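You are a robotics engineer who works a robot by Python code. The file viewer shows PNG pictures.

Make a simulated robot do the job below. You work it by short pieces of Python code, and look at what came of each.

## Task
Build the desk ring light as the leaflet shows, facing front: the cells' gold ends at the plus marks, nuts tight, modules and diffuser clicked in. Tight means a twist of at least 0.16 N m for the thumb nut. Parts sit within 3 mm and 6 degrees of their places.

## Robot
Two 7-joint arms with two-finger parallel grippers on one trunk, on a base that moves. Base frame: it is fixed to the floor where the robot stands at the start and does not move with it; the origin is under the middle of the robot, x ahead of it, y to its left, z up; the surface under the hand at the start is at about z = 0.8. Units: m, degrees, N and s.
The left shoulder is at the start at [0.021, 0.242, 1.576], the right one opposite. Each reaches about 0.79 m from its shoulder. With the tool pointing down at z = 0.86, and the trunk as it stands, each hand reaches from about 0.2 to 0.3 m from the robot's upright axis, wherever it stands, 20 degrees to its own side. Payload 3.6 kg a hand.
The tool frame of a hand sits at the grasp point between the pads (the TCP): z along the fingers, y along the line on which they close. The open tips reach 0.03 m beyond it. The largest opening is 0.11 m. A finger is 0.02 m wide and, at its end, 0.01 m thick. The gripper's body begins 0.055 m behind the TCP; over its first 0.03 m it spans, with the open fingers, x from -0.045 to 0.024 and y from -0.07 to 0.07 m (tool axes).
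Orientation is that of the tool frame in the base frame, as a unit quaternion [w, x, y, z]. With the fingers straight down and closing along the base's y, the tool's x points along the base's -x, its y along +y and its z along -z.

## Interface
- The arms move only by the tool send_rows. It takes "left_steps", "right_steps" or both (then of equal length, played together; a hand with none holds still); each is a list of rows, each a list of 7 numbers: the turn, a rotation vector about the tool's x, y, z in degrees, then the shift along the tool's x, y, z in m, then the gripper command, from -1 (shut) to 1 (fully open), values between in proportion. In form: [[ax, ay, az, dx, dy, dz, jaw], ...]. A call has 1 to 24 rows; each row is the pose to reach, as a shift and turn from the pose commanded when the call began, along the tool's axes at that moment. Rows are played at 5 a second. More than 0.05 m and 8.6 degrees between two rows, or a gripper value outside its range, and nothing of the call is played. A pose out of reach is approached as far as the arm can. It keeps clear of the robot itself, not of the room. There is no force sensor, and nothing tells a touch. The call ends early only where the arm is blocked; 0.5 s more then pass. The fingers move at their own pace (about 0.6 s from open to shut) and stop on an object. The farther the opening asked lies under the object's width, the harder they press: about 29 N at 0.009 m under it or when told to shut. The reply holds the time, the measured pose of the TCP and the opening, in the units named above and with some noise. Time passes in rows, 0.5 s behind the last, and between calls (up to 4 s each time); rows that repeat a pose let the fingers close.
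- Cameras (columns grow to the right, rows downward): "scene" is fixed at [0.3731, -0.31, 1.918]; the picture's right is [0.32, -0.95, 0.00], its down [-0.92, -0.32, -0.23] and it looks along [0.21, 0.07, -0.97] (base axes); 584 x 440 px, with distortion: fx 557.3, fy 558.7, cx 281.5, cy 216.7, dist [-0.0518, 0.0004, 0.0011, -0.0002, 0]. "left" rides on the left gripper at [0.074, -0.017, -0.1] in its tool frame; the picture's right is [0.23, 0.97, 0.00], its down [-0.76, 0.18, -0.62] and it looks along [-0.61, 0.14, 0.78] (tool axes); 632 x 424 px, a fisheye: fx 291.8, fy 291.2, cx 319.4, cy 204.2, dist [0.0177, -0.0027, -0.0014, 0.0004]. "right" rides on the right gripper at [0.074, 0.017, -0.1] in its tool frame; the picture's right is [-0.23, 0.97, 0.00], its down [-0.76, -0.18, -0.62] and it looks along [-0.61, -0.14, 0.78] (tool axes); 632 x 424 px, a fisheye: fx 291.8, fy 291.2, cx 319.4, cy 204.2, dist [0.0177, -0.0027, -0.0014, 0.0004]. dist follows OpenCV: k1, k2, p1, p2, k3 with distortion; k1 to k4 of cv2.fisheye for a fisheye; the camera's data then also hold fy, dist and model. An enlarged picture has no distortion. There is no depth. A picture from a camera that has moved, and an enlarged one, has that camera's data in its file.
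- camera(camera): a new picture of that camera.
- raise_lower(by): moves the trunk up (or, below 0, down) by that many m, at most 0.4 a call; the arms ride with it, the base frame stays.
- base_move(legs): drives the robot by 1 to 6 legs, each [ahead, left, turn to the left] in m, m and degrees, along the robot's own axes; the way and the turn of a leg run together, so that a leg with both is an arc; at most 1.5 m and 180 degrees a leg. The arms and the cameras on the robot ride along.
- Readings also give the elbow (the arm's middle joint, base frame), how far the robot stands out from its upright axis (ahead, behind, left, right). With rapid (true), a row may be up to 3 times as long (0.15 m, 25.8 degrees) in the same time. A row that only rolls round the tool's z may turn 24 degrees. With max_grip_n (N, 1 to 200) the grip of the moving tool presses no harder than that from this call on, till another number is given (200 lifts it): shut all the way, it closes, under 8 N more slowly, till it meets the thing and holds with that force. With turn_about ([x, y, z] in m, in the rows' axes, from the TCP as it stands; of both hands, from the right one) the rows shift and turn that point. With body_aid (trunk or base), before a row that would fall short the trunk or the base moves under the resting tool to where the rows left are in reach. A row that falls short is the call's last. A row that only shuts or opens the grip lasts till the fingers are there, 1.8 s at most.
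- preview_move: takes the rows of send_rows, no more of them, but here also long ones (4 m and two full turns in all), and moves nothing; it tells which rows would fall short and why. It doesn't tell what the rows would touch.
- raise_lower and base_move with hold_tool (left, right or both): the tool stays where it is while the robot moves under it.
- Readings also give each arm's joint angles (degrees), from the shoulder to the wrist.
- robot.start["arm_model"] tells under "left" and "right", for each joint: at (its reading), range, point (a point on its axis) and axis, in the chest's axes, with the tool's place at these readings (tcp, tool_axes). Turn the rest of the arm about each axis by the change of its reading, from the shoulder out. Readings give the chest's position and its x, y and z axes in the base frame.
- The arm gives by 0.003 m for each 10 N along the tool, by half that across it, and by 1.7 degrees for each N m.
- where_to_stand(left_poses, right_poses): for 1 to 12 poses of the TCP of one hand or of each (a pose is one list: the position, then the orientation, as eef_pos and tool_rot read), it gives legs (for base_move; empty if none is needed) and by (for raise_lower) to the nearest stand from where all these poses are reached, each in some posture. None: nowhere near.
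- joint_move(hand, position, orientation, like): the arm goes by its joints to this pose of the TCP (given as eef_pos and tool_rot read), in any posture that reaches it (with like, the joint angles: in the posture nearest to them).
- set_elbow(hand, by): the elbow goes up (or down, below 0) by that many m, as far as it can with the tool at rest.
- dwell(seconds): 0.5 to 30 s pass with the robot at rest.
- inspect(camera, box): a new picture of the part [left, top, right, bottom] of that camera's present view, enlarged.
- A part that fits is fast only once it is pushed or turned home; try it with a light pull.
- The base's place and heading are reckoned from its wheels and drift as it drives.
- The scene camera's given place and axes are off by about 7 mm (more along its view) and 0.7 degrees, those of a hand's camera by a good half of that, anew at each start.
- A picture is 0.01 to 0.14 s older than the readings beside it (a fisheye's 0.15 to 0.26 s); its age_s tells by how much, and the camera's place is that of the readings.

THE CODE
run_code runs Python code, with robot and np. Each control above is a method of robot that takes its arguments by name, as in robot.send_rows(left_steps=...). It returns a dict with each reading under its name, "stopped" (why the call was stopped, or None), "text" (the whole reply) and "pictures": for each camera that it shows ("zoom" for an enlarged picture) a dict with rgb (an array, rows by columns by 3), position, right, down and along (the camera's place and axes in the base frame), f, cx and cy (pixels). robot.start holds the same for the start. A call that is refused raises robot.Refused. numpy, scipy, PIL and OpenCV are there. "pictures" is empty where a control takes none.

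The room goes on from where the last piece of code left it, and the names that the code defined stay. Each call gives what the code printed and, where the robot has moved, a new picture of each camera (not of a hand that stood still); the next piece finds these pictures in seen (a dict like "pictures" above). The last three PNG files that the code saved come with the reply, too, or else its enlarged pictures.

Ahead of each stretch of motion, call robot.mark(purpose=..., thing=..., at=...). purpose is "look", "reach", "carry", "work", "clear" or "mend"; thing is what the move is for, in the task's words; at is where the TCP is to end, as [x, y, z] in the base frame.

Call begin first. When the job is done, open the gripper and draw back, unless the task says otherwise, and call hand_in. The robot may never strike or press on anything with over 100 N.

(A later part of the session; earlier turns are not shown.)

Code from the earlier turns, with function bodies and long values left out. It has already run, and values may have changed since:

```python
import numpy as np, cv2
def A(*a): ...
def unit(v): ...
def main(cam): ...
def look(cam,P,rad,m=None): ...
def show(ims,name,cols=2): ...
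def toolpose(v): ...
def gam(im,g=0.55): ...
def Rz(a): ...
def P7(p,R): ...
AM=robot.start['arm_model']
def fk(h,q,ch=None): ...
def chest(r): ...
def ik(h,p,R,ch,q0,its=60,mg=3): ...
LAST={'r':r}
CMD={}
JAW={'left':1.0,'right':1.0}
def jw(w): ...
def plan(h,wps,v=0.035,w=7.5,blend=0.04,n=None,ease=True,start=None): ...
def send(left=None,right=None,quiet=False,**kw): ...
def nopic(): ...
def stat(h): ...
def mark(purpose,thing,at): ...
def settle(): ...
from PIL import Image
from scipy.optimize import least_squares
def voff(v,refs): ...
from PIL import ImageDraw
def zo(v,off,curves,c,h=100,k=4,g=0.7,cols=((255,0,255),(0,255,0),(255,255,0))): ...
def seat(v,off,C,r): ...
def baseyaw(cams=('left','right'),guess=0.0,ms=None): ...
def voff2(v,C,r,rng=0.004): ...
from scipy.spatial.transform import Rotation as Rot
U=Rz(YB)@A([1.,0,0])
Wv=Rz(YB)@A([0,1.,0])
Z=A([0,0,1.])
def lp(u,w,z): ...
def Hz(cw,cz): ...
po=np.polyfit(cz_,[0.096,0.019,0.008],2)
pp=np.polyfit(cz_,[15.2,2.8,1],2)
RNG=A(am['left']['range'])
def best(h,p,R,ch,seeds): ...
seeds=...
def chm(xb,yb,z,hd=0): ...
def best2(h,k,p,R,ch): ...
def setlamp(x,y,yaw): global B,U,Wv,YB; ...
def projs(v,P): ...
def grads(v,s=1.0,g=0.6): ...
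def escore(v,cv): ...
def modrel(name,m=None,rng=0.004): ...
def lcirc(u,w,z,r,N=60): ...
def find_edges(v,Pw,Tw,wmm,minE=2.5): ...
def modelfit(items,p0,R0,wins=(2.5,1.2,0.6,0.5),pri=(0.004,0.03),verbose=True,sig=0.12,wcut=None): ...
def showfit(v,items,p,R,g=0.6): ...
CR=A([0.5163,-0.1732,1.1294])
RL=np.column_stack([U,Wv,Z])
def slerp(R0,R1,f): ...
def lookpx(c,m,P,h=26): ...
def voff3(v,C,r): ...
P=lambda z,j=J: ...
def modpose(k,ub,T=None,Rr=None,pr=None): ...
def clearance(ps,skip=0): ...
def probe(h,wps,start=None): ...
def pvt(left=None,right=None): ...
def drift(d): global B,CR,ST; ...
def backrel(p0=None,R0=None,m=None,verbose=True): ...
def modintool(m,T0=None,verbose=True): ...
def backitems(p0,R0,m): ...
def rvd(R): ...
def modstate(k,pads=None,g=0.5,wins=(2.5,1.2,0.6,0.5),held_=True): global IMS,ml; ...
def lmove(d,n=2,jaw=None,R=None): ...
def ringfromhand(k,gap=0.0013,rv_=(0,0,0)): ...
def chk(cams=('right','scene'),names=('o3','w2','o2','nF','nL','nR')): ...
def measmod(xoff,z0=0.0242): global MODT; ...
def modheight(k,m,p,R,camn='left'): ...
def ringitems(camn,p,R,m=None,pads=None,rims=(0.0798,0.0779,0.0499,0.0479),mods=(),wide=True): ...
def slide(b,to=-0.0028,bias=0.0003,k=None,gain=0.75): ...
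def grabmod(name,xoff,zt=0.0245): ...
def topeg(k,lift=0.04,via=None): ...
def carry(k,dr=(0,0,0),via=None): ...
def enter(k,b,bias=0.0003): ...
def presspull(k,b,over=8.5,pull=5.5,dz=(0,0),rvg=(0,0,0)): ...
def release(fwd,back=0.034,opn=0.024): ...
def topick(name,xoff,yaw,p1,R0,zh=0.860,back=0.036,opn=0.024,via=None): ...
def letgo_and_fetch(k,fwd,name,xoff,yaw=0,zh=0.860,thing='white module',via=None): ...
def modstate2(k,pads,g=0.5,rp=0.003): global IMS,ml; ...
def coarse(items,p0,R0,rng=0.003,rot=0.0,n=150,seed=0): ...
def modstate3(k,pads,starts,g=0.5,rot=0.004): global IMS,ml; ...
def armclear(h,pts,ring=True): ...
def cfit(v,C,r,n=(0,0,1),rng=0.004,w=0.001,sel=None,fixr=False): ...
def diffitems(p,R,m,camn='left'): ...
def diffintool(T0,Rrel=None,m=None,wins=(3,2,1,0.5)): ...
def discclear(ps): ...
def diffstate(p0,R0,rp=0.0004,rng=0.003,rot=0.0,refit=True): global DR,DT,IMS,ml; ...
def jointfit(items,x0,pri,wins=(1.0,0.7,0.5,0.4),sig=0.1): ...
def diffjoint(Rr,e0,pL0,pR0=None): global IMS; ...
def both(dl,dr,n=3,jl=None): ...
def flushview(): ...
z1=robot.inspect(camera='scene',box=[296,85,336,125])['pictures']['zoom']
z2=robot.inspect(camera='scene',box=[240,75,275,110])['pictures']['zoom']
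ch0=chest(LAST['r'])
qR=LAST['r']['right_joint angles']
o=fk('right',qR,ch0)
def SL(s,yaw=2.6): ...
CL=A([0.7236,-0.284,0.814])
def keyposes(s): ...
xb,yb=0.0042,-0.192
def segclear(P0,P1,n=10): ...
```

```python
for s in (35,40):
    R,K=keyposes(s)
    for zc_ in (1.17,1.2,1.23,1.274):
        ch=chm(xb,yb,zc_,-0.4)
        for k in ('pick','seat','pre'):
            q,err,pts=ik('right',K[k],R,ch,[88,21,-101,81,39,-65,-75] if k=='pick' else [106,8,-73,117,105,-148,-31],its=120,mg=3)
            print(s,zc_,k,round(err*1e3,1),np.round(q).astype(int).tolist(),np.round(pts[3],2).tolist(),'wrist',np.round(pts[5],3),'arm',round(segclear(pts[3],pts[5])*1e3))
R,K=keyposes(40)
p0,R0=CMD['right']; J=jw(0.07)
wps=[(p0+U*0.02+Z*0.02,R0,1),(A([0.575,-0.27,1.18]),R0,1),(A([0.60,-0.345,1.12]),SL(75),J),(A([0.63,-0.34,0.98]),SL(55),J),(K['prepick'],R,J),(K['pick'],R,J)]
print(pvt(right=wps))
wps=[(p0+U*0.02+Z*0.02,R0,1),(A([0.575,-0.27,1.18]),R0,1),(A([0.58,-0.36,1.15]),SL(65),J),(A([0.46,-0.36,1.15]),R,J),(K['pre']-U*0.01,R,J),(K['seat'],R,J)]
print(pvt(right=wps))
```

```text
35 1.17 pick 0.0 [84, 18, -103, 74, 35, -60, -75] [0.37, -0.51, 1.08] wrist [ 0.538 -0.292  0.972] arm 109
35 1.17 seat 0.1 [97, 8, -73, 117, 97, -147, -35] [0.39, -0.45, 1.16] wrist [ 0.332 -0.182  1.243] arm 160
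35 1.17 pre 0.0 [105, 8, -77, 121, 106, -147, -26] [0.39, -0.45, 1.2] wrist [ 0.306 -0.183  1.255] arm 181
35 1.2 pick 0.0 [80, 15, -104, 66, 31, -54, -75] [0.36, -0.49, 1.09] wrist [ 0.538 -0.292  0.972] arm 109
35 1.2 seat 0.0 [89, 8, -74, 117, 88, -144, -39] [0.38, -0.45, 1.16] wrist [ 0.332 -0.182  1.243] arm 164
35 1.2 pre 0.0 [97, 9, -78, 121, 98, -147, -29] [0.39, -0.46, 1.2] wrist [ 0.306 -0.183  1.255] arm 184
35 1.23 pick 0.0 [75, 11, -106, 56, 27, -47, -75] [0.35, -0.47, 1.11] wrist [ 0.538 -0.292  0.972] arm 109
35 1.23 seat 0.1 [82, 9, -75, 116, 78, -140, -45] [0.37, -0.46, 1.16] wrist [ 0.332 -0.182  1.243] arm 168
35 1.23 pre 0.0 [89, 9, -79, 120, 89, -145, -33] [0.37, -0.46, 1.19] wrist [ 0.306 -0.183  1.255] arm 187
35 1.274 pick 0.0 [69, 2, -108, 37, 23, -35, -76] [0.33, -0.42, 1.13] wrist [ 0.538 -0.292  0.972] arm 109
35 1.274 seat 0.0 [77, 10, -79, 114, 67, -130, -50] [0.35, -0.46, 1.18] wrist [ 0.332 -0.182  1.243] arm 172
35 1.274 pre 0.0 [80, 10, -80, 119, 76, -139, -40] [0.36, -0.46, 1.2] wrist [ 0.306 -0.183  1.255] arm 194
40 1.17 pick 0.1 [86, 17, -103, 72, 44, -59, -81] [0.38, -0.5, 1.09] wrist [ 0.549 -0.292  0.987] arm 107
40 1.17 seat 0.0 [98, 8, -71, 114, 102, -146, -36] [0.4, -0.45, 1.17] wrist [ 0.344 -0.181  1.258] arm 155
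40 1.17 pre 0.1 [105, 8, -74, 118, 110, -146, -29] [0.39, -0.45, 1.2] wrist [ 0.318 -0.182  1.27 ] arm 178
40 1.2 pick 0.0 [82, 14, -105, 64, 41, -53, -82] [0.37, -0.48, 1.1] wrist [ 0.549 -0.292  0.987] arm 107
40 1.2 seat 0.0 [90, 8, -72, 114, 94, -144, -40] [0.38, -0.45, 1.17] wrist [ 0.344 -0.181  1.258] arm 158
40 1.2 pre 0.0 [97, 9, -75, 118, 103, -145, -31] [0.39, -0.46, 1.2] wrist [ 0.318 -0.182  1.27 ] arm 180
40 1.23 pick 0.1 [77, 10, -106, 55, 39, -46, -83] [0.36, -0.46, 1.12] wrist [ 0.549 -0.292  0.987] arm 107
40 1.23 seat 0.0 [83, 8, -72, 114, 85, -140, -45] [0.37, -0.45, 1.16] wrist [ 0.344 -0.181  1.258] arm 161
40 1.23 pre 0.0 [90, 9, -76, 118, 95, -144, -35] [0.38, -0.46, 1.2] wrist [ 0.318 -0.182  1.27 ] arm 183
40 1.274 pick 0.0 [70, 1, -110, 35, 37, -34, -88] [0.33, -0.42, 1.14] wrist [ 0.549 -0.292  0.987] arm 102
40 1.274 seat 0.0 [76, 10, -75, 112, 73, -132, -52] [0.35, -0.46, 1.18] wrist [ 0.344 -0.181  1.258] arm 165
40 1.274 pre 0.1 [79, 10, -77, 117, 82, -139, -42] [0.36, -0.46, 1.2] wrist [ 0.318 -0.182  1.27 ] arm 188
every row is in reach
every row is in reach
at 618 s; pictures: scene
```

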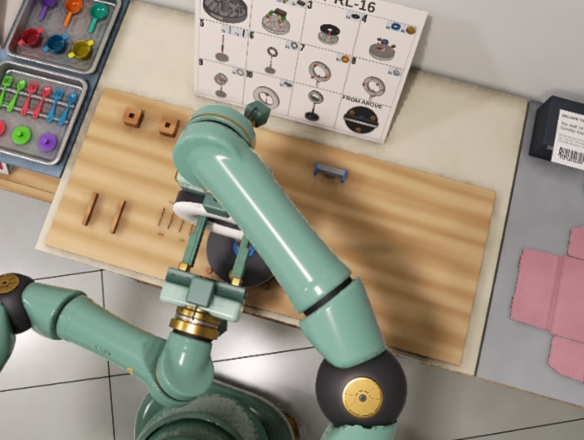

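```python
def lampdist(P):
    P=np.atleast_2d(P); L=(P-CR)@RL; rr_=np.hypot(L[:,1],L[:,2])
    d1=np.hypot(np.maximum(np.abs(L[:,0]+0.003)-0.013,0),np.maximum(np.maximum(rr_-0.08,0.048-rr_),0))
    d2=np.hypot(np.hypot(L[:,0],L[:,1]),np.maximum(L[:,2]+0.08,0))-0.012
    d3=np.hypot(np.maximum(np.hypot(L[:,0],L[:,1])-0.07,0),np.maximum(P[:,2]-0.86,0))
    return np.minimum(np.minimum(d1,d2),d3)
def handpts(p,R,j,h='right'):
    op=(j+1)/2*0.11; cy=0.017 if h=='right' else -0.017
    F=[[sx*0.01,sy*(op/2+t_),z_] for sx in (-1,1) for sy in (-1,1) for z_ in np.arange(0.03,-0.056,-0.005) for t_ in (0,0.01 if z_>0.002 else 0.014)]
    B=[[x_,y_,z_] for x_ in (-0.045,-0.01,0.024) for y_ in (-0.07,-0.035,0,0.035,0.07) for z_ in (-0.055,-0.085,-0.11)]
    C=[[0.08+a,cy+b,-0.108+c] for a in (-0.03,0.025) for b in (-0.025,0.025) for c in (-0.03,0.025)]
    return p+A(F)@R.T,p+A(B+C)@R.T
def pathcheck(h,ps,q0=None,every=1):
    q=list(LAST['r'][h+'_joint angles'] if q0 is None else q0); ch=chest(LAST['r'])
    for i,(p,R,j) in enumerate(ps):
        q,err,pts=ik(h,p,R,ch,list(q),its=60,mg=3); F,B=handpts(p,R,j,h)
        if i%every==0 or i==len(ps)-1:
            print(i,np.round(p,3),'fing',round(lampdist(F).min()*1e3),'body',round(lampdist(B).min()*1e3),'wrist',round(lampdist(np.linspace(pts[5],p-0.1*R[:,2],6)).min()*1e3),'fore',round(lampdist(np.linspace(pts[3],pts[5],14)).min()*1e3),np.round(q).astype(int).tolist(),np.round(pts[3],2),round(err*1e3,1))
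    return q
S_=38; RS,K=keyposes(S_)
p0,R0=CMD['right']; J=jw(0.078)
PRE=K['pick']-0.045*RS[:,2]+Z*0.015
psR=plan('right',[(p0+U*0.035+Z*0.012,R0,1),(A([0.60,-0.29,1.165]),SL(88),1),(A([0.62,-0.355,1.08]),SL(70),J),(A([0.635,-0.33,0.97]),SL(50),J),(PRE,RS,J)],blend=0.03)
print(len(psR)); qpick=pathcheck('right',psR)
def LO(yaw,pitch):
    return Rz(yaw)@Rot.from_rotvec(Wv*pitch,degrees=True).as_matrix()@Hz(0,-1)
RLo=LO(-22,12); camL=CR+RL@A([-0.165,0.19,-0.065]); PLo=camL-RLo@A([0.074,-0.017,-0.1])
p0,R0=CMD['left']; JL=JAW['left']
psL=plan('left',[(p0-U*0.032,R0,JL),(p0-U*0.036+Wv*0.06,LO(-6,4),JL),(PLo,RLo,JL)],blend=0.012,n=len(psR)-4); psL=psL+[psL[-1]]*4
pathcheck('left',psL,every=2)
d=unit(RLo.T@(CR+Z*-0.034-camL)); cr_=A([0.23,0.97,0]); cd_=A([-0.76,0.18,-0.62]); ca_=A([-0.61,0.14,0.78]); th=np.arccos(d@ca_); print('px',A([319,204])+292*th*unit(A([d@cr_,d@cd_])))
print(pvt(psL,psR))
```

```text
15
0 [ 0.551 -0.168  1.164] fing 13 body 10 wrist 60 fore 142 [105, -5, -92, 48, 138, -117, -91] [ 0.36 -0.38  1.32] 0.0
1 [ 0.575 -0.175  1.171] fing 37 body 17 wrist 78 fore 147 [105, -10, -91, 35, 138, -119, -98] [ 0.35 -0.35  1.32] 0.0
2 [ 0.583 -0.207  1.17 ] fing 43 body 17 wrist 84 fore 154 [104, -4, -91, 41, 137, -118, -99] [ 0.36 -0.39  1.32] 0.1
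3 [ 0.59  -0.241  1.168] fing 48 body 18 wrist 95 fore 164 [104, 2, -91, 46, 136, -117, -100] [ 0.36 -0.42  1.32] 0.0
4 [ 0.597 -0.274  1.165] fing 53 body 23 wrist 109 fore 176 [104, 8, -90, 50, 134, -116, -101] [ 0.36 -0.45  1.32] 0.0
5 [ 0.603 -0.301  1.15 ] fing 57 body 24 wrist 115 fore 175 [102, 13, -90, 57, 128, -111, -103] [ 0.36 -0.48  1.31] 0.0
6 [ 0.61  -0.322  1.124] fing 59 body 24 wrist 113 fore 161 [99, 19, -90, 66, 118, -102, -105] [ 0.35 -0.51  1.3 ] 0.0
7 [ 0.616 -0.342  1.097] fing 67 body 32 wrist 116 fore 151 [96, 25, -90, 72, 107, -94, -106] [ 0.35 -0.54  1.28] 0.0
8 [ 0.622 -0.35   1.067] fing 74 body 34 wrist 114 fore 135 [92, 28, -91, 77, 96, -86, -105] [ 0.34 -0.55  1.26] 0.0
9 [ 0.626 -0.345  1.034] fing 77 body 28 wrist 101 fore 110 [88, 28, -92, 80, 84, -78, -102] [ 0.34 -0.56  1.24] 0.0
10 [ 0.631 -0.337  1.001] fing 87 body 37 wrist 89 fore 91 [84, 28, -94, 81, 71, -71, -98] [ 0.33 -0.55  1.21] 0.1
11 [ 0.637 -0.327  0.969] fing 102 body 47 wrist 79 fore 79 [79, 26, -95, 79, 57, -65, -93] [ 0.33 -0.54  1.19] 0.0
12 [ 0.646 -0.31   0.941] fing 105 body 61 wrist 73 fore 73 [75, 22, -96, 74, 45, -60, -88] [ 0.33 -0.52  1.17] 0.0
13 [ 0.655 -0.293  0.916] fing 87 body 47 wrist 76 fore 76 [71, 17, -96, 67, 34, -56, -83] [ 0.33 -0.5   1.15] 0.0
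14 [ 0.659 -0.287  0.907] fing 79 body 42 wrist 80 fore 80 [70, 15, -97, 64, 29, -54, -81] [ 0.33 -0.49  1.14] 0.0
0 [ 0.472 -0.173  1.129] fing 5 body 85 wrist 138 fore 212 [55, 15, -83, 119, 5, -124, 119] [0.29 0.1  1.08] 0.1
2 [ 0.445 -0.159  1.129] fing 25 body 109 wrist 158 fore 235 [53, 18, -83, 126, 5, -127, 119] [0.28 0.12 1.07] 0.0
4 [ 0.441 -0.118  1.129] fing 25 body 110 wrist 158 fore 245 [55, 29, -84, 135, 8, -121, 118] [0.28 0.18 1.09] 0.0
6 [ 0.446 -0.078  1.125] fing 27 body 107 wrist 154 fore 243 [61, 43, -87, 140, 9, -105, 117] [0.26 0.24 1.13] 0.0
8 [ 0.453 -0.038  1.119] fing 28 body 109 wrist 163 fore 247 [69, 57, -93, 141, 5, -83, 115] [0.23 0.3  1.19] 3.9
10 [ 0.457 -0.012  1.116] fing 43 body 113 wrist 176 fore 260 [73, 65, -96, 141, 2, -68, 112] [0.2  0.32 1.21] 0.3
12 [ 0.457 -0.012  1.116] fing 43 body 113 wrist 176 fore 260 [74, 65, -97, 141, 2, -68, 112] [0.2  0.32 1.21] 0.3
14 [ 0.457 -0.012  1.116] fing 43 body 113 wrist 176 fore 260 [74, 65, -97, 141, 2, -69, 112] [0.2  0.32 1.21] 0.3
px [158.3783  86.5289]
every row is in reach
at 618 s; pictures: scene
```

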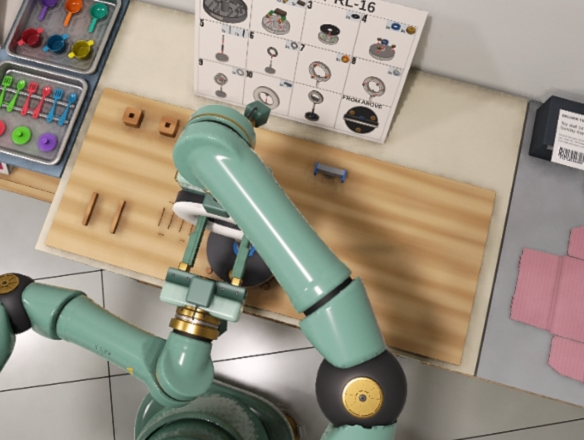

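```python
S_=36; RS,K=keyposes(S_)
p0,R0=CMD['right']; J=jw(0.08)
PRE=K['pick']-0.036*U+Z*0.012
psR=plan('right',[(p0+U*0.035+Z*0.018,R0,1),(A([0.60,-0.31,1.18]),SL(89),1),(A([0.63,-0.385,1.08]),SL(68),J),(A([0.645,-0.36,0.93]),SL(44),J),(PRE,RS,J)],blend=0.03,v=0.036)
print(len(psR)); qpick=pathcheck('right',psR)
RLo=LO(-22,12); camL=CR+RL@A([-0.153,0.19,-0.065]); PLo=camL-RLo@A([0.074,-0.017,-0.1])
p0,R0=CMD['left']; JL=JAW['left']
psL=plan('left',[(p0-U*0.032,R0,JL),(p0-U*0.034+Wv*0.06,LO(-6,4),JL),(PLo-U*0.012-Wv*0.03,LO(-18,10),JL),(PLo,RLo,JL)],blend=0.012,n=len(psR)-3); psL=psL+[psL[-1]]*3
pathcheck('left',psL)
print(pvt(psL,psR))
```

```text
17
0 [ 0.551 -0.168  1.166] fing 13 body 11 wrist 61 fore 143 [105, -5, -92, 48, 138, -117, -91] [ 0.35 -0.38  1.33] 0.0
1 [ 0.575 -0.175  1.177] fing 36 body 23 wrist 82 fore 152 [105, -10, -90, 34, 139, -120, -98] [ 0.35 -0.35  1.33] 0.0
2 [ 0.583 -0.208  1.179] fing 43 body 25 wrist 91 fore 162 [105, -4, -90, 40, 138, -120, -98] [ 0.36 -0.38  1.33] 0.1
3 [ 0.589 -0.244  1.179] fing 47 body 27 wrist 104 fore 175 [105, 2, -90, 45, 138, -120, -99] [ 0.36 -0.42  1.33] 0.1
4 [ 0.595 -0.279  1.18 ] fing 52 body 36 wrist 122 fore 190 [105, 7, -90, 49, 137, -120, -101] [ 0.36 -0.45  1.33] 0.0
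5 [ 0.601 -0.311  1.172] fing 57 body 44 wrist 136 fore 200 [104, 13, -90, 53, 134, -117, -103] [ 0.36 -0.47  1.32] 0.0
6 [ 0.609 -0.334  1.148] fing 67 body 42 wrist 137 fore 191 [101, 19, -89, 61, 124, -109, -105] [ 0.35 -0.51  1.31] 0.0
7 [ 0.618 -0.355  1.12 ] fing 79 body 48 wrist 139 fore 180 [98, 24, -89, 68, 113, -100, -108] [ 0.35 -0.54  1.29] 0.0
8 [ 0.626 -0.374  1.092] fing 93 body 62 wrist 145 fore 172 [94, 29, -88, 74, 103, -91, -109] [ 0.34 -0.56  1.27] 0.0
9 [ 0.632 -0.381  1.06 ] fing 102 body 64 wrist 143 fore 157 [90, 31, -89, 78, 92, -82, -109] [ 0.33 -0.57  1.25] 0.0
10 [ 0.635 -0.376  1.025] fing 106 body 62 wrist 131 fore 136 [85, 32, -90, 80, 79, -74, -106] [ 0.33 -0.57  1.23] 0.0
11 [ 0.639 -0.37   0.99 ] fing 117 body 70 wrist 122 fore 122 [80, 31, -92, 80, 66, -67, -102] [ 0.32 -0.57  1.2 ] 0.1
12 [ 0.643 -0.364  0.954] fing 135 body 84 wrist 119 fore 119 [75, 30, -93, 79, 52, -60, -97] [ 0.32 -0.57  1.18] 0.1
13 [ 0.647 -0.349  0.924] fing 116 body 87 wrist 116 fore 116 [71, 27, -93, 75, 40, -56, -91] [ 0.32 -0.55  1.15] 0.0
14 [ 0.651 -0.323  0.902] fing 88 body 53 wrist 108 fore 108 [67, 21, -93, 69, 31, -53, -86] [ 0.32 -0.52  1.13] 0.0
15 [ 0.656 -0.297  0.882] fing 63 body 25 wrist 105 fore 105 [65, 15, -92, 61, 22, -51, -82] [ 0.32 -0.49  1.12] 0.0
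16 [ 0.657 -0.287  0.875] fing 54 body 15 wrist 96 fore 106 [64, 13, -92, 58, 19, -50, -81] [ 0.32 -0.48  1.11] 0.0
0 [ 0.474 -0.173  1.129] fing 5 body 83 wrist 136 fore 211 [55, 15, -83, 119, 5, -124, 119] [0.3  0.1  1.08] 0.1
1 [ 0.459 -0.173  1.129] fing 14 body 98 wrist 150 fore 223 [54, 15, -83, 121, 4, -126, 119] [0.29 0.1  1.07] 0.0
2 [ 0.448 -0.169  1.129] fing 23 body 108 wrist 159 fore 232 [53, 16, -83, 123, 4, -127, 119] [0.29 0.11 1.07] 0.0
3 [ 0.445 -0.154  1.129] fing 24 body 108 wrist 157 fore 236 [53, 19, -83, 127, 6, -126, 118] [0.28 0.13 1.07] 0.0
4 [ 0.444 -0.138  1.129] fing 23 body 107 wrist 156 fore 239 [54, 23, -83, 130, 7, -124, 118] [0.28 0.15 1.08] 0.0
5 [ 0.443 -0.122  1.129] fing 24 body 108 wrist 156 fore 242 [55, 28, -84, 134, 8, -121, 118] [0.28 0.17 1.09] 0.0
6 [ 0.444 -0.107  1.128] fing 26 body 106 wrist 154 fore 243 [56, 33, -84, 136, 9, -117, 118] [0.27 0.19 1.1 ] 0.0
7 [ 0.447 -0.092  1.125] fing 25 body 103 wrist 151 fore 240 [59, 38, -86, 138, 9, -110, 117] [0.27 0.22 1.12] 0.0
8 [ 0.451 -0.076  1.122] fing 23 body 102 wrist 150 fore 239 [62, 44, -88, 139, 8, -103, 117] [0.26 0.24 1.14] 0.0
9 [ 0.454 -0.061  1.119] fing 20 body 100 wrist 151 fore 240 [64, 49, -89, 140, 7, -94, 116] [0.25 0.27 1.16] 0.0
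10 [ 0.458 -0.046  1.117] fing 21 body 101 wrist 155 fore 242 [67, 55, -91, 140, 6, -86, 114] [0.24 0.29 1.18] 0.0
11 [ 0.462 -0.031  1.116] fing 25 body 102 wrist 159 fore 245 [69, 59, -92, 140, 4, -77, 113] [0.22 0.3  1.19] 0.0
12 [ 0.467 -0.017  1.116] fing 34 body 102 wrist 165 fore 249 [71, 63, -93, 139, 3, -69, 111] [0.21 0.32 1.2 ] 0.0
13 [ 0.469 -0.012  1.116] fing 38 body 102 wrist 167 fore 251 [72, 65, -93, 139, 2, -66, 110] [0.2  0.32 1.21] 0.2
14 [ 0.469 -0.012  1.116] fing 38 body 102 wrist 167 fore 251 [72, 65, -93, 139, 2, -66, 110] [0.2  0.32 1.21] 0.2
15 [ 0.469 -0.012  1.116] fing 38 body 102 wrist 167 fore 251 [72, 65, -93, 139, 2, -66, 110] [0.2  0.32 1.21] 0.2
16 [ 0.469 -0.012  1.116] fing 38 body 102 wrist 167 fore 251 [72, 65, -93, 139, 2, -66, 110] [0.2  0.32 1.21] 0.2
every row is in reach
at 618 s; pictures: scene
```

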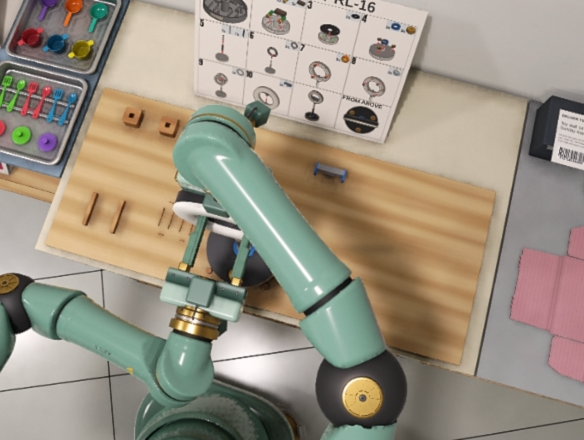

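```python
p0,R0=CMD['right']
PRE=K['pick']-0.026*U+Z*0.019
psR=plan('right',[(p0+U*0.035+Z*0.018,R0,1),(A([0.60,-0.31,1.18]),SL(89),1),(A([0.63,-0.385,1.08]),SL(68),J),(A([0.65,-0.355,0.935]),SL(44),J),(PRE,RS,J)],blend=0.03,n=17,ease=True)
print([ (round(lampdist(handpts(*x)[1]).min()*1e3)) for x in psR], np.round(psR[0][0],4))
mark('reach','phone clamp',PRE.tolist())
send(psL,psR); settle(); stat('left'); stat('right')
mr=main('right'); ml=main('left')
a=look('right',CL+Z*0.022,0.05,mr); b=look('left',CR+Z*-0.025,0.045,ml)
show([np.array(Image.fromarray(gam(x['rgb'],0.75)).resize((900,900),Image.BICUBIC)) for x in (a,b)],'z',2); nopic()
```

```text
[11, 23, 25, 27, 35, 44, 43, 47, 61, 64, 60, 67, 79, 89, 61, 34, 26] [ 0.551  -0.1682  1.1657]
left t 622.2 at [ 0.4694 -0.0137  1.1162] err [ 0.5 -1.8  0.2] [-0.12  0.04  0.31] open 0.0573 q [70.1, 64.0, -91.8, 138.7, 2.9, -66.9, 109.3] elb [0.2018, 0.3169, 1.2038]
right t 622.2 at [ 0.664  -0.2875  0.8788] err [-3.4 -0.9 -3.3] [ 0.21  0.43 -0.03] open 0.0801 q [64.3, 12.6, -91.9, 56.6, 21.1, -48.5, -83.0] elb [0.3175, -0.4736, 1.1151]
left t 622.7 at [ 0.4694 -0.0137  1.1161] err [ 0.5 -1.8  0.1] [-0.12  0.04  0.31] open 0.0573 q [70.1, 64.0, -91.8, 138.7, 2.9, -66.9, 109.3] elb [0.2018, 0.3169, 1.2038]
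right t 622.7 at [ 0.6642 -0.2876  0.8789] err [-3.2 -1.  -3.2] [ 0.21  0.42 -0.06] open 0.0801 q [64.3, 12.6, -91.9, 56.6, 21.1, -48.5, -83.0] elb [0.3175, -0.4736, 1.1151]
at 623 s; pictures: scene, right, left, z.png, x.png
```

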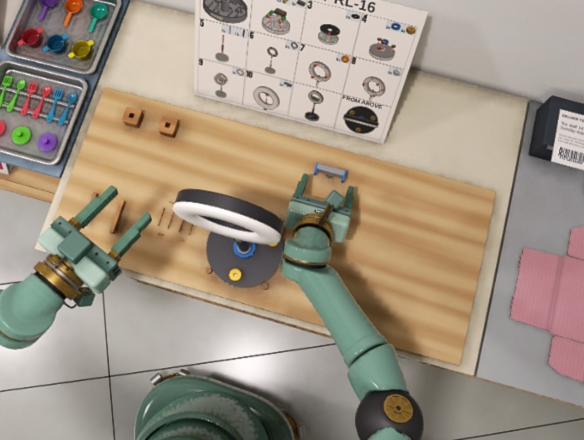

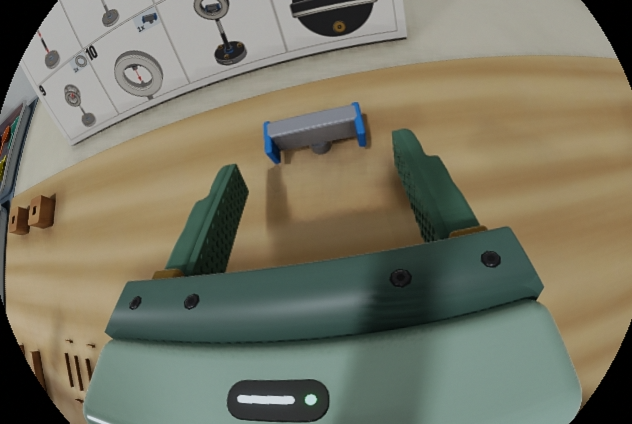

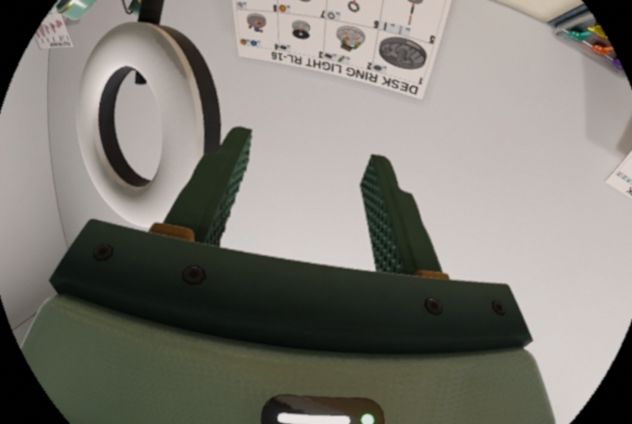

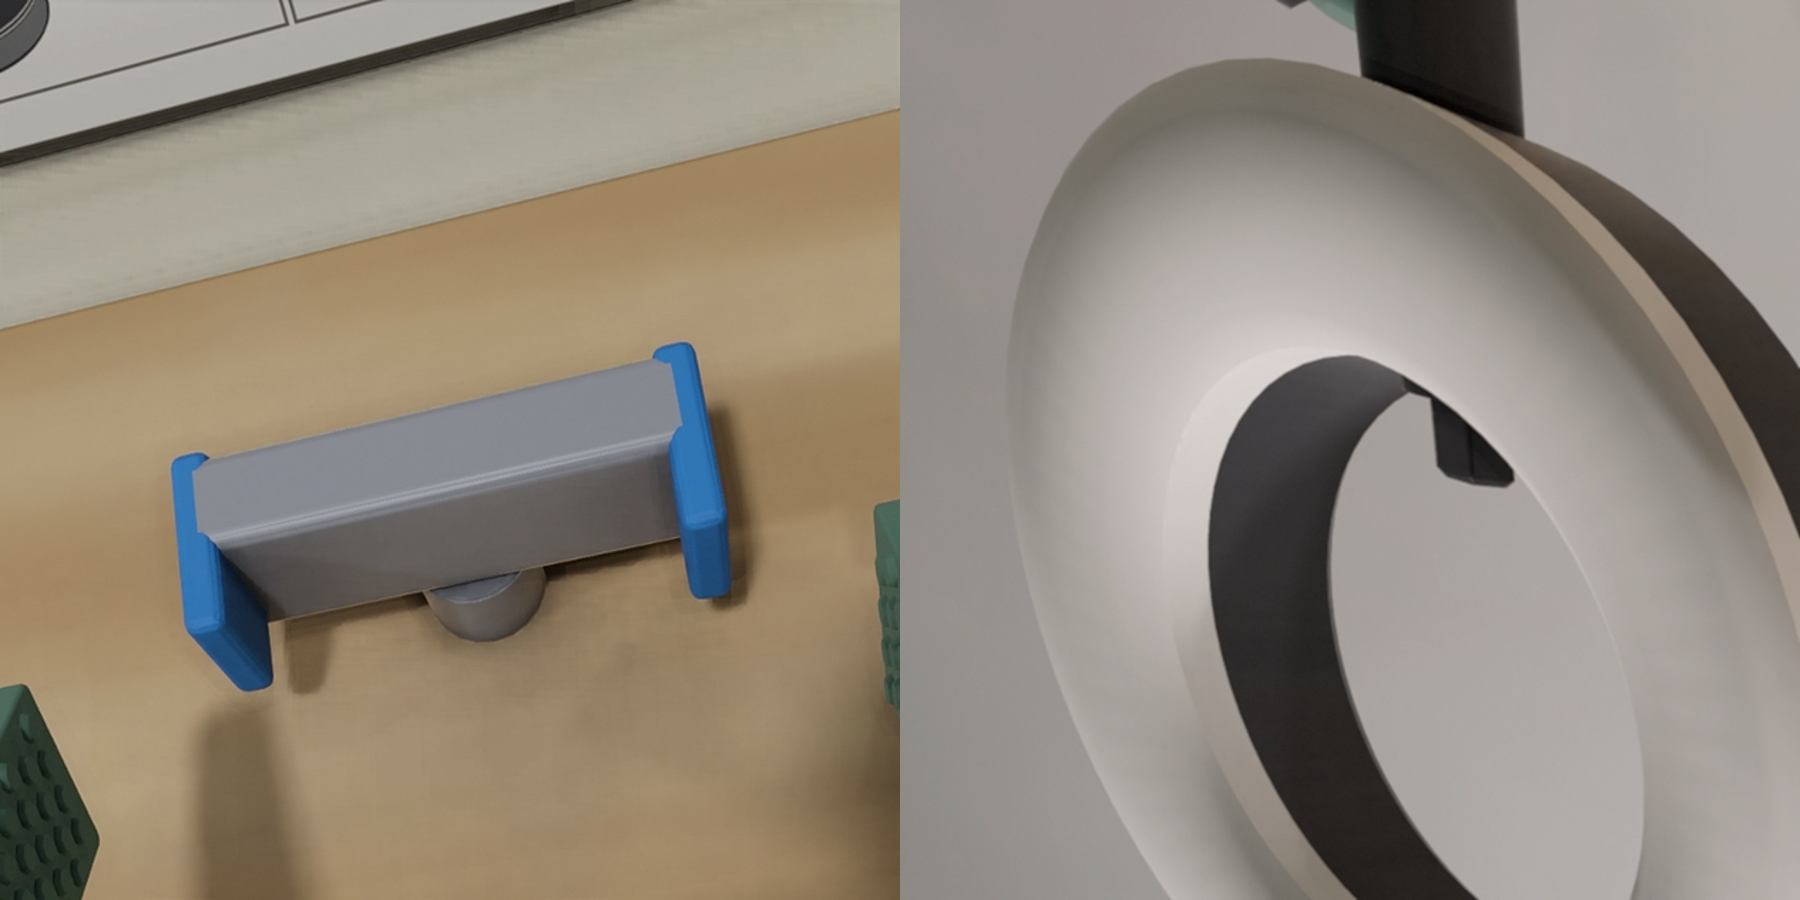

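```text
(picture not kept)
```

```python
ms=main('scene')
va=look('right',CL+Z*0.022,0.036,mr); vs=look('scene',CL+Z*0.022,0.04,ms)
print(va['rgb'].shape,vs['rgb'].shape,va['f'],vs['f'])
def big(v,g=0.8,n=1200): return np.array(Image.fromarray(gam(v['rgb'],g)).resize((n,n),Image.BICUBIC))
def seg(a,b,n=20):
    a,b=A(a)*1e-3,A(b)*1e-3; return np.linspace(a,b,n),np.tile(unit(b-a),(n,1))
def arc(r,z,a0,a1,n=30):
    t=np.radians(np.linspace(a0,a1,n)); return np.c_[r*np.cos(t),r*np.sin(t),np.full(n,z)]*1e-3,np.c_[-np.sin(t),np.cos(t),0*t]
def wire(v,edges,p,R,g=0.8,n=1000):
    I=Image.fromarray(gam(v['rgb'],g)); k=n/I.size[0]; I=I.resize((n,int(round(I.size[1]*k))),Image.BICUBIC); d=ImageDraw.Draw(I)
    for Pl,_ in edges:
        for u in (projs(v,p+Pl@R.T)+0.5)*k-0.5: d.ellipse([u[0]-1,u[1]-1,u[0]+1,u[1]+1],fill=(255,0,0))
    return np.array(I)
def box_(u0,u1,w0,w1,z0,z1):
    E=[]
    for a in (w0,w1):
        for b in (z0,z1): E.append(seg((u0,a,b),(u1,a,b),12))
    for a in (u0,u1):
        for b in (z0,z1): E.append(seg((a,w0,b),(a,w1,b),max(3,int(abs(w1-w0)/2))))
        for b in (w0,w1): E.append(seg((a,b,z0),(a,b,z1),10))
    return E
Eg=box_(-5,5,-27,27,17,35)+box_(-17,5,27,30,17,35)+box_(-17,5,-30,-27,17,35)+[arc(8,0,0,360),arc(8,17,0,360)]
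show([wire(va,Eg,CL,Rz(2.7)),wire(vs,Eg,CL,Rz(2.7))],'z',2); nopic()
```

```text
(632, 632, 3) (443, 584, 3) 1517.8 6174.4
at 623 s; pictures: z.png, x.png
```

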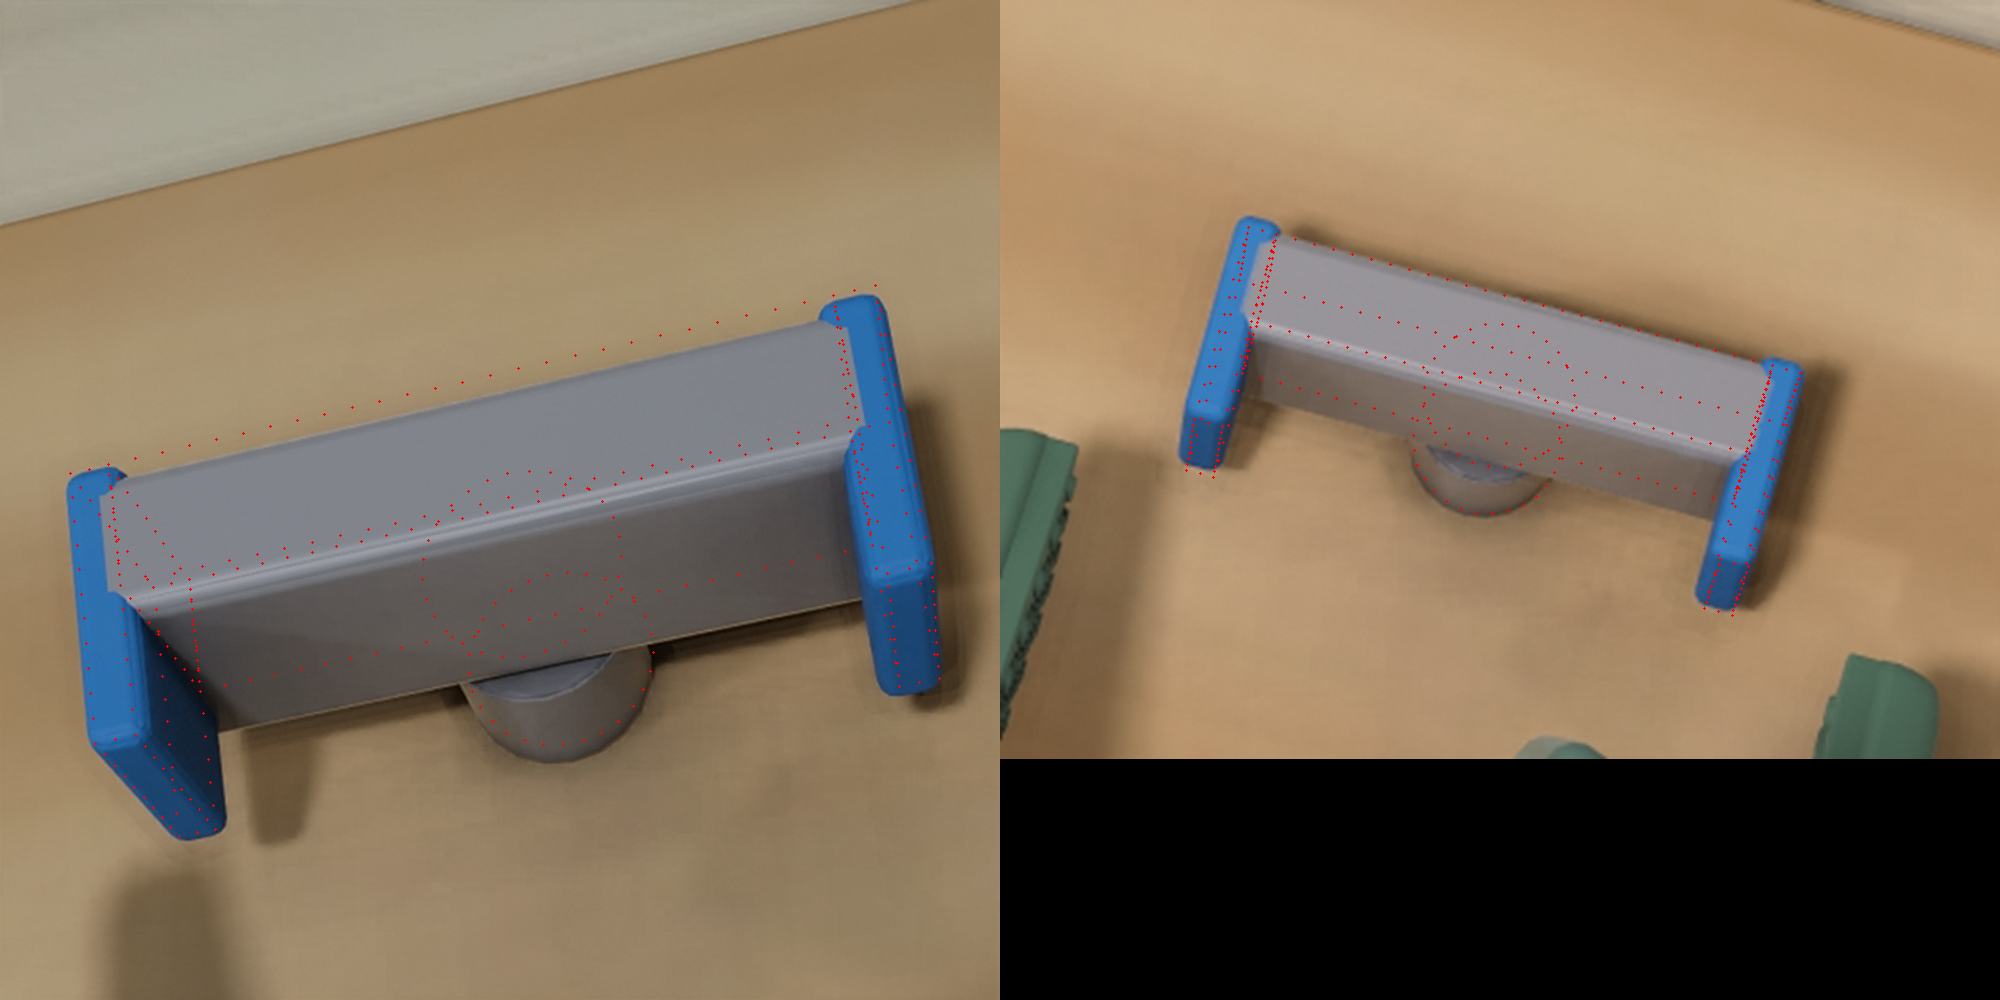

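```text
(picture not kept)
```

```python
names=['x','y','yaw','rf','z0','z1','b','wo','wi','uf','ub','j0','j1','cx','cy','cz']
x0=A([0,0,2.7,8,13,34,5,30.3,26.5,-16,6,14,34,0,0,0.]); pr=A([5,5,3,1,5,5,1.5,2,2,3,2,4,4,1.2,1.2,1.2])
def mod(x):
    d=dict(zip(names,x)); g=lambda *a:seg(*a,n=40)[0]; r=0.3
    return {'fb':arc(d['rf'],0,90,270,80)[0],'ft':arc(d['rf'],d['z0'],90,270,80)[0],
     'bbf':g((-d['b']+r,-30,d['z0']+r),(-d['b']+r,30,d['z0']+r)),'btf':g((-d['b']+r,-30,d['z1']-r),(-d['b']+r,30,d['z1']-r)),'btb':g((d['b']-r,-30,d['z1']-r),(d['b']-r,30,d['z1']-r)),
     'lot':g((-20,d['wo']-r/2,d['j1']-r),(8,d['wo']-r/2,d['j1']-r)),'rot':g((-20,-d['wo']+r/2,d['j1']-r),(8,-d['wo']+r/2,d['j1']-r)),
     'lfo':g((d['uf']+r,d['wo']-r,10),(d['uf']+r,d['wo']-r,40)),'rfo':g((d['uf']+r,-d['wo']+r,10),(d['uf']+r,-d['wo']+r,40)),
     'jbf':g((d['uf']+r,-32,d['j0']+r),(d['uf']+r,32,d['j0']+r)),'jtf':g((d['uf']+r,-32,d['j1']-r),(d['uf']+r,32,d['j1']-r)),'jtb':g((d['ub']-r,-32,d['j1']-r),(d['ub']-r,32,d['j1']-r)),
     'lib':g((-20,d['wi']+r,d['j0']+r),(8,d['wi']+r,d['j0']+r)),'rib':g((-20,-d['wi']-r/2,d['j0']+r),(8,-d['wi']-r/2,d['j0']+r))}
pa={'fb':[(555,762),(500,745),(610,745),(643,703),(475,710)],'ft':[(540,699),(490,693),(590,682),(612,655)],'bbf':[(230,729),(450,685),(850,603)],'btf':[(140,610),(500,527),(845,448)],'btb':[(128,480),(500,392),(818,321)],
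    'lot':[(68,490),(78,610),(89,730)],'lfo':[(97,753),(170,830)],'jbf':[(200,838),(912,692)],'lib':[(226,820),(219,735)],'rot':[(885,310),(910,430),(933,555)],'rfo':[(935,590),(940,680)],'jtf':[(120,743),(903,573)],'jtb':[(95,470),(850,298)],'rib':[(864,610),(878,680)]}
psn={'fb':[(480,516),(430,497),(530,500),(413,460)],'ft':[(485,483),(445,470),(522,477)],'bbf':[(250,396),(500,463),(712,519)],'btb':[(285,235),(500,292),(760,362)],'btf':[(260,330),(500,394),(735,456)],'lot':[(237,225),(210,315),(185,400)],'jtb':[(260,219),(783,360)],'jbf':[(198,467),(716,608)],'jtf':[(207,415),(735,557)]}
def d2poly(uv,q):
    a,b=uv[:-1],uv[1:]; t=np.clip(((q-a)*(b-a)).sum(1)/((b-a)**2).sum(1),0,1); D=q-(a+(b-a)*t[:,None]); i=np.argmin((D**2).sum(1)); n=unit(A([b[i,1]-a[i,1],a[i,0]-b[i,0]])); return D[i]@n
def res(x):
    M=mod(x); R=Rz(x[2]); out=[]
    for v,pk,off,pm in ((va,pa,x[13:16]*1e-3,13),(vs,psn,np.zeros(3),9)):
        k=1000/v['rgb'].shape[1]
        for nm,qs in pk.items():
            uv=(projs(v,CL+A([x[0],x[1],0])*1e-3+off+M[nm]@R.T)+0.5)*k-0.5
            out+=[d2poly(uv,A(q))/pm/0.15 for q in qs]
    return np.r_[out,(x-x0)/pr]
s=least_squares(res,x0,loss='soft_l1'); CM=dict(zip(names,np.round(s.x,2))); print(CM, np.round(np.abs(s.fun).max(),1),np.round(s.fun.std(),2))
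CLr=CL+A([s.x[0]+s.x[13],s.x[1]+s.x[14],s.x[15]])*1e-3; print(CLr)
pt,Rt=toolpose(mr); print('tool',pt,'foot in tool',np.round(Rt.T@(CLr-pt)*1e3,1),'tool yaw',np.degrees(np.arctan2(Rt[0,1],-Rt[1,1])),'roll',np.degrees(Rt[2,1]),'slant',np.degrees(np.arcsin(-Rt[2,2])))
```

```text
{'x': np.float64(-0.35), 'y': np.float64(0.49), 'yaw': np.float64(2.52), 'rf': np.float64(8.12), 'z0': np.float64(12.21), 'z1': np.float64(35.31), 'b': np.float64(5.69), 'wo': np.float64(31.01), 'wi': np.float64(26.03), 'uf': np.float64(-16.35), 'ub': np.float64(6.59), 'j0': np.float64(16.37), 'j1': np.float64(35.7), 'cx': np.float64(0.47), 'cy': np.float64(-0.02), 'cz': np.float64(-3.11)} 2.7 0.79
[ 0.7237 -0.2835  0.8109]
tool [ 0.6642 -0.2876  0.8789] foot in tool [-19.4  -1.1  88.4] tool yaw 2.534557505542299 roll -0.23098356222756913 slant 36.40658539281468
at 623 s; pictures: none, as the robot has not moved
```

```python
S_=30; RS=SL(S_,2.55); FT=A([-0.0264,0,0.0493])
tgt=CLr-RS@FT; p0,R0=CMD['right']; pc=p0+(tgt-pt)
print(tgt,pc)
ps=plan('right',[(pc,RS,jw(0.074))],n=4); pathcheck('right',ps); print(pvt(right=ps))
mark('reach','phone clamp',tgt.tolist())
send(right=ps); settle(); stat('right')
def clampedges(m=CM):
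    d=m; r=0.3
    E={'fb':arc(d['rf'],0,125,235),'bbf':seg((-d['b']+r,-24,d['z0']+r),(-d['b']+r,24,d['z0']+r)),'btb':seg((d['b']-r,-24,d['z1']-r),(d['b']-r,24,d['z1']-r)),
       'lot':seg((-14,d['wo']-r/2,d['j1']-r),(4,d['wo']-r/2,d['j1']-r)),'rot':seg((-14,-d['wo']+r/2,d['j1']-r),(4,-d['wo']+r/2,d['j1']-r)),
       'lib':seg((-14,d['wi']+r,d['j0']+r),(-8,d['wi']+r,d['j0']+r),6),'ltb':seg((d['ub']-r,27.5,d['j1']-r),(d['ub']-r,29.5,d['j1']-r),4),'rtb':seg((d['ub']-r,-27.5,d['j1']-r),(d['ub']-r,-29.5,d['j1']-r),4),
       'lbf':seg((d['uf']+r,27.5,d['j0']+r),(d['uf']+r,29.5,d['j0']+r),4),'rbf':seg((d['uf']+r,-27.5,d['j0']+r),(d['uf']+r,-29.5,d['j0']+r),4)}
    return E
mr=main('right'); pt,Rt=toolpose(mr); va=look('right',CLr+Z*0.025,0.045,mr)
E=clampedges(); show([wire(va,list(E.values()),CLr,Rz(2.52))],'z',1); nopic()
```

```text
[ 0.6943 -0.2848  0.8584] [ 0.6974 -0.2838  0.8616]
0 [ 0.672 -0.286  0.879] fing 64 body 26 wrist 102 fore 105 [64, 11, -92, 53, 19, -46, -82] [ 0.32 -0.46  1.11] 0.0
1 [ 0.682 -0.285  0.872] fing 66 body 23 wrist 97 fore 107 [63, 8, -92, 46, 13, -41, -80] [ 0.32 -0.45  1.11] 0.0
2 [ 0.693 -0.284  0.865] fing 70 body 21 wrist 94 fore 107 [63, 3, -93, 37, 6, -36, -77] [ 0.32 -0.42  1.11] 0.1
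3 [ 0.697 -0.284  0.862] fing 72 body 18 wrist 92 fore 107 [62, 1, -93, 31, 3, -32, -75] [ 0.31 -0.41  1.1 ] 0.1
every row is in reach
right t 623.8 at [ 0.6947 -0.2853  0.8604] err [-2.7 -1.5 -1.2] [0.08 0.39 0.04] open 0.0741 q [62.2, 1.8, -92.9, 32.5, 3.5, -32.9, -75.9] elb [0.3128, -0.4135, 1.1008]
right t 624.3 at [ 0.695  -0.2847  0.8599] err [-2.4 -0.9 -1.7] [0.13 0.39 0.03] open 0.0741 q [62.1, 1.5, -92.9, 31.9, 3.3, -32.5, -75.8] elb [0.3136, -0.4156, 1.104]
at 624 s; pictures: scene, right, z.png, x.png
```

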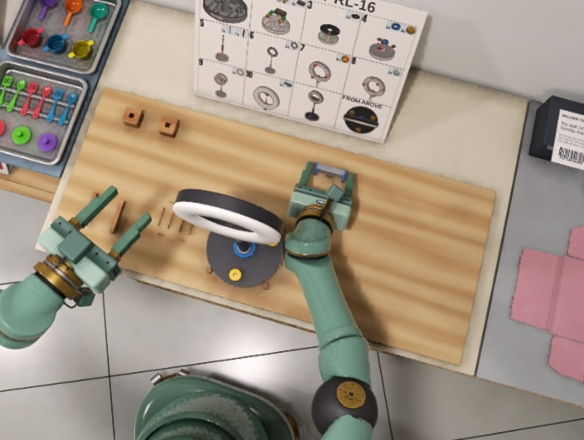

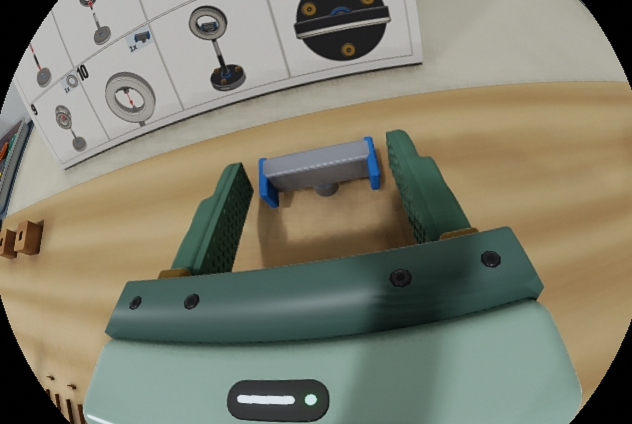

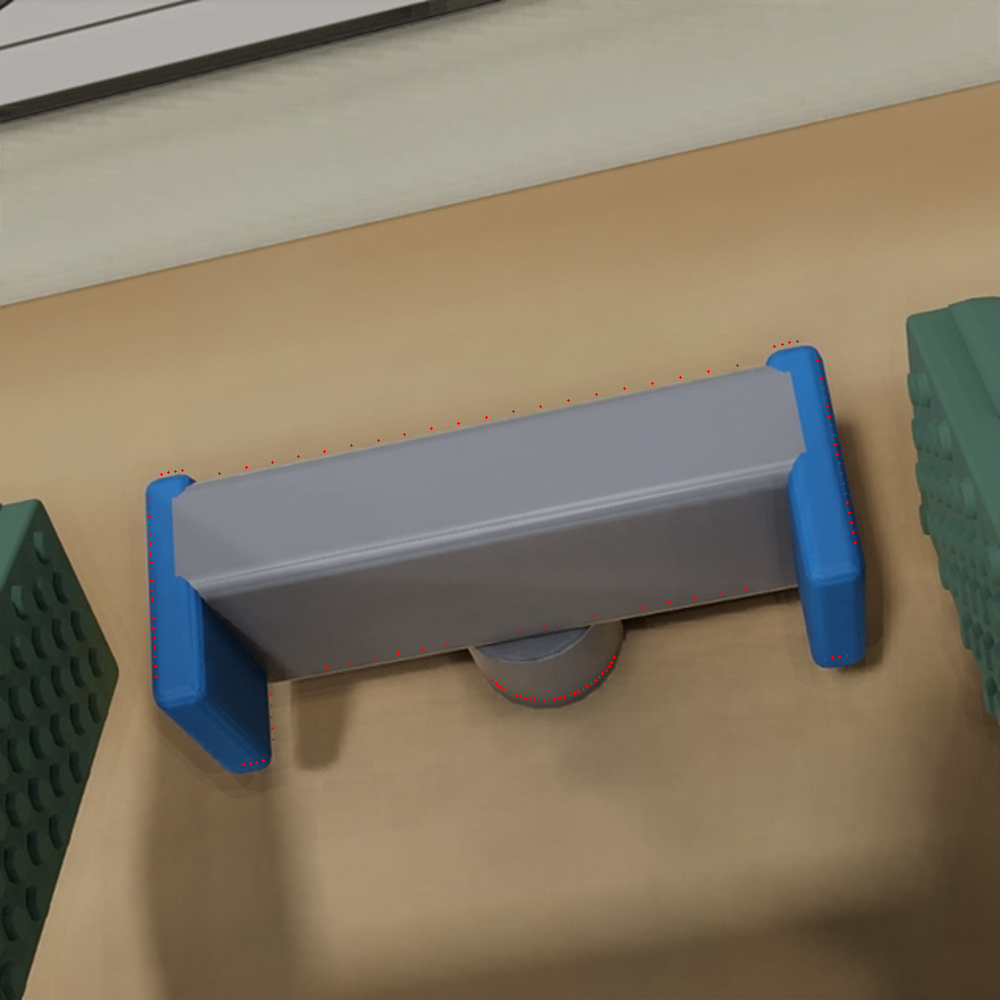

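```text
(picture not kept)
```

```python
def clampfit(v,p0,R0,pri=(0.003,0.004),verbose=True):
    it=[(k,v,*E[k],3) for k in E]
    return modelfit(it,p0,R0,wins=(1.2,0.7,0.5),pri=pri,verbose=verbose)
it=[(k,va,CLr+E[k][0]@Rz(2.52).T,E[k][1]@Rz(2.52).T,np.eye(3)) for k in E]
x=jointfit(it,A([-0.0007,0,0]),A([0.003]*3)); pf=CLr+x
print(np.round(x*1e3,2),'foot in tool',np.round(Rt.T@(pf-pt)*1e3,1),'tip centre rel. foot',np.round((pt+0.03*Rt[:,2]-pf)@RL*1e3,1))
Ef=[seg((sx*10,sy*37.05,30),(sx*10,sy*37.05,0)) for sx in (-1,1) for sy in (-1,1)]+[seg((-10,sy*37.05,30),(10,sy*37.05,30)) for sy in (-1,1)]
vb=look('right',CLr+Z*0.03,0.06,mr)
show([wire(va,list(E.values()),pf,Rz(2.52)),wire(vb,Ef,pt,Rt)],'z',2); nopic()
```

```text
fb:96%/0.03 bbf:95%/0.01 btb:100%/-0.02 lot:100%/0.03 rot:100%/0.01 lib:100%/-0.05 ltb:100%/0.13 rtb:100%/-0.08 lbf:100%/0.07 rbf:100%/0.03
[-1.46 -0.26  1.42] foot in tool [-27.3   0.5  47.6] tip centre rel. foot [-1.4  0.4 32.4]
at 624 s; pictures: z.png, x.png
```

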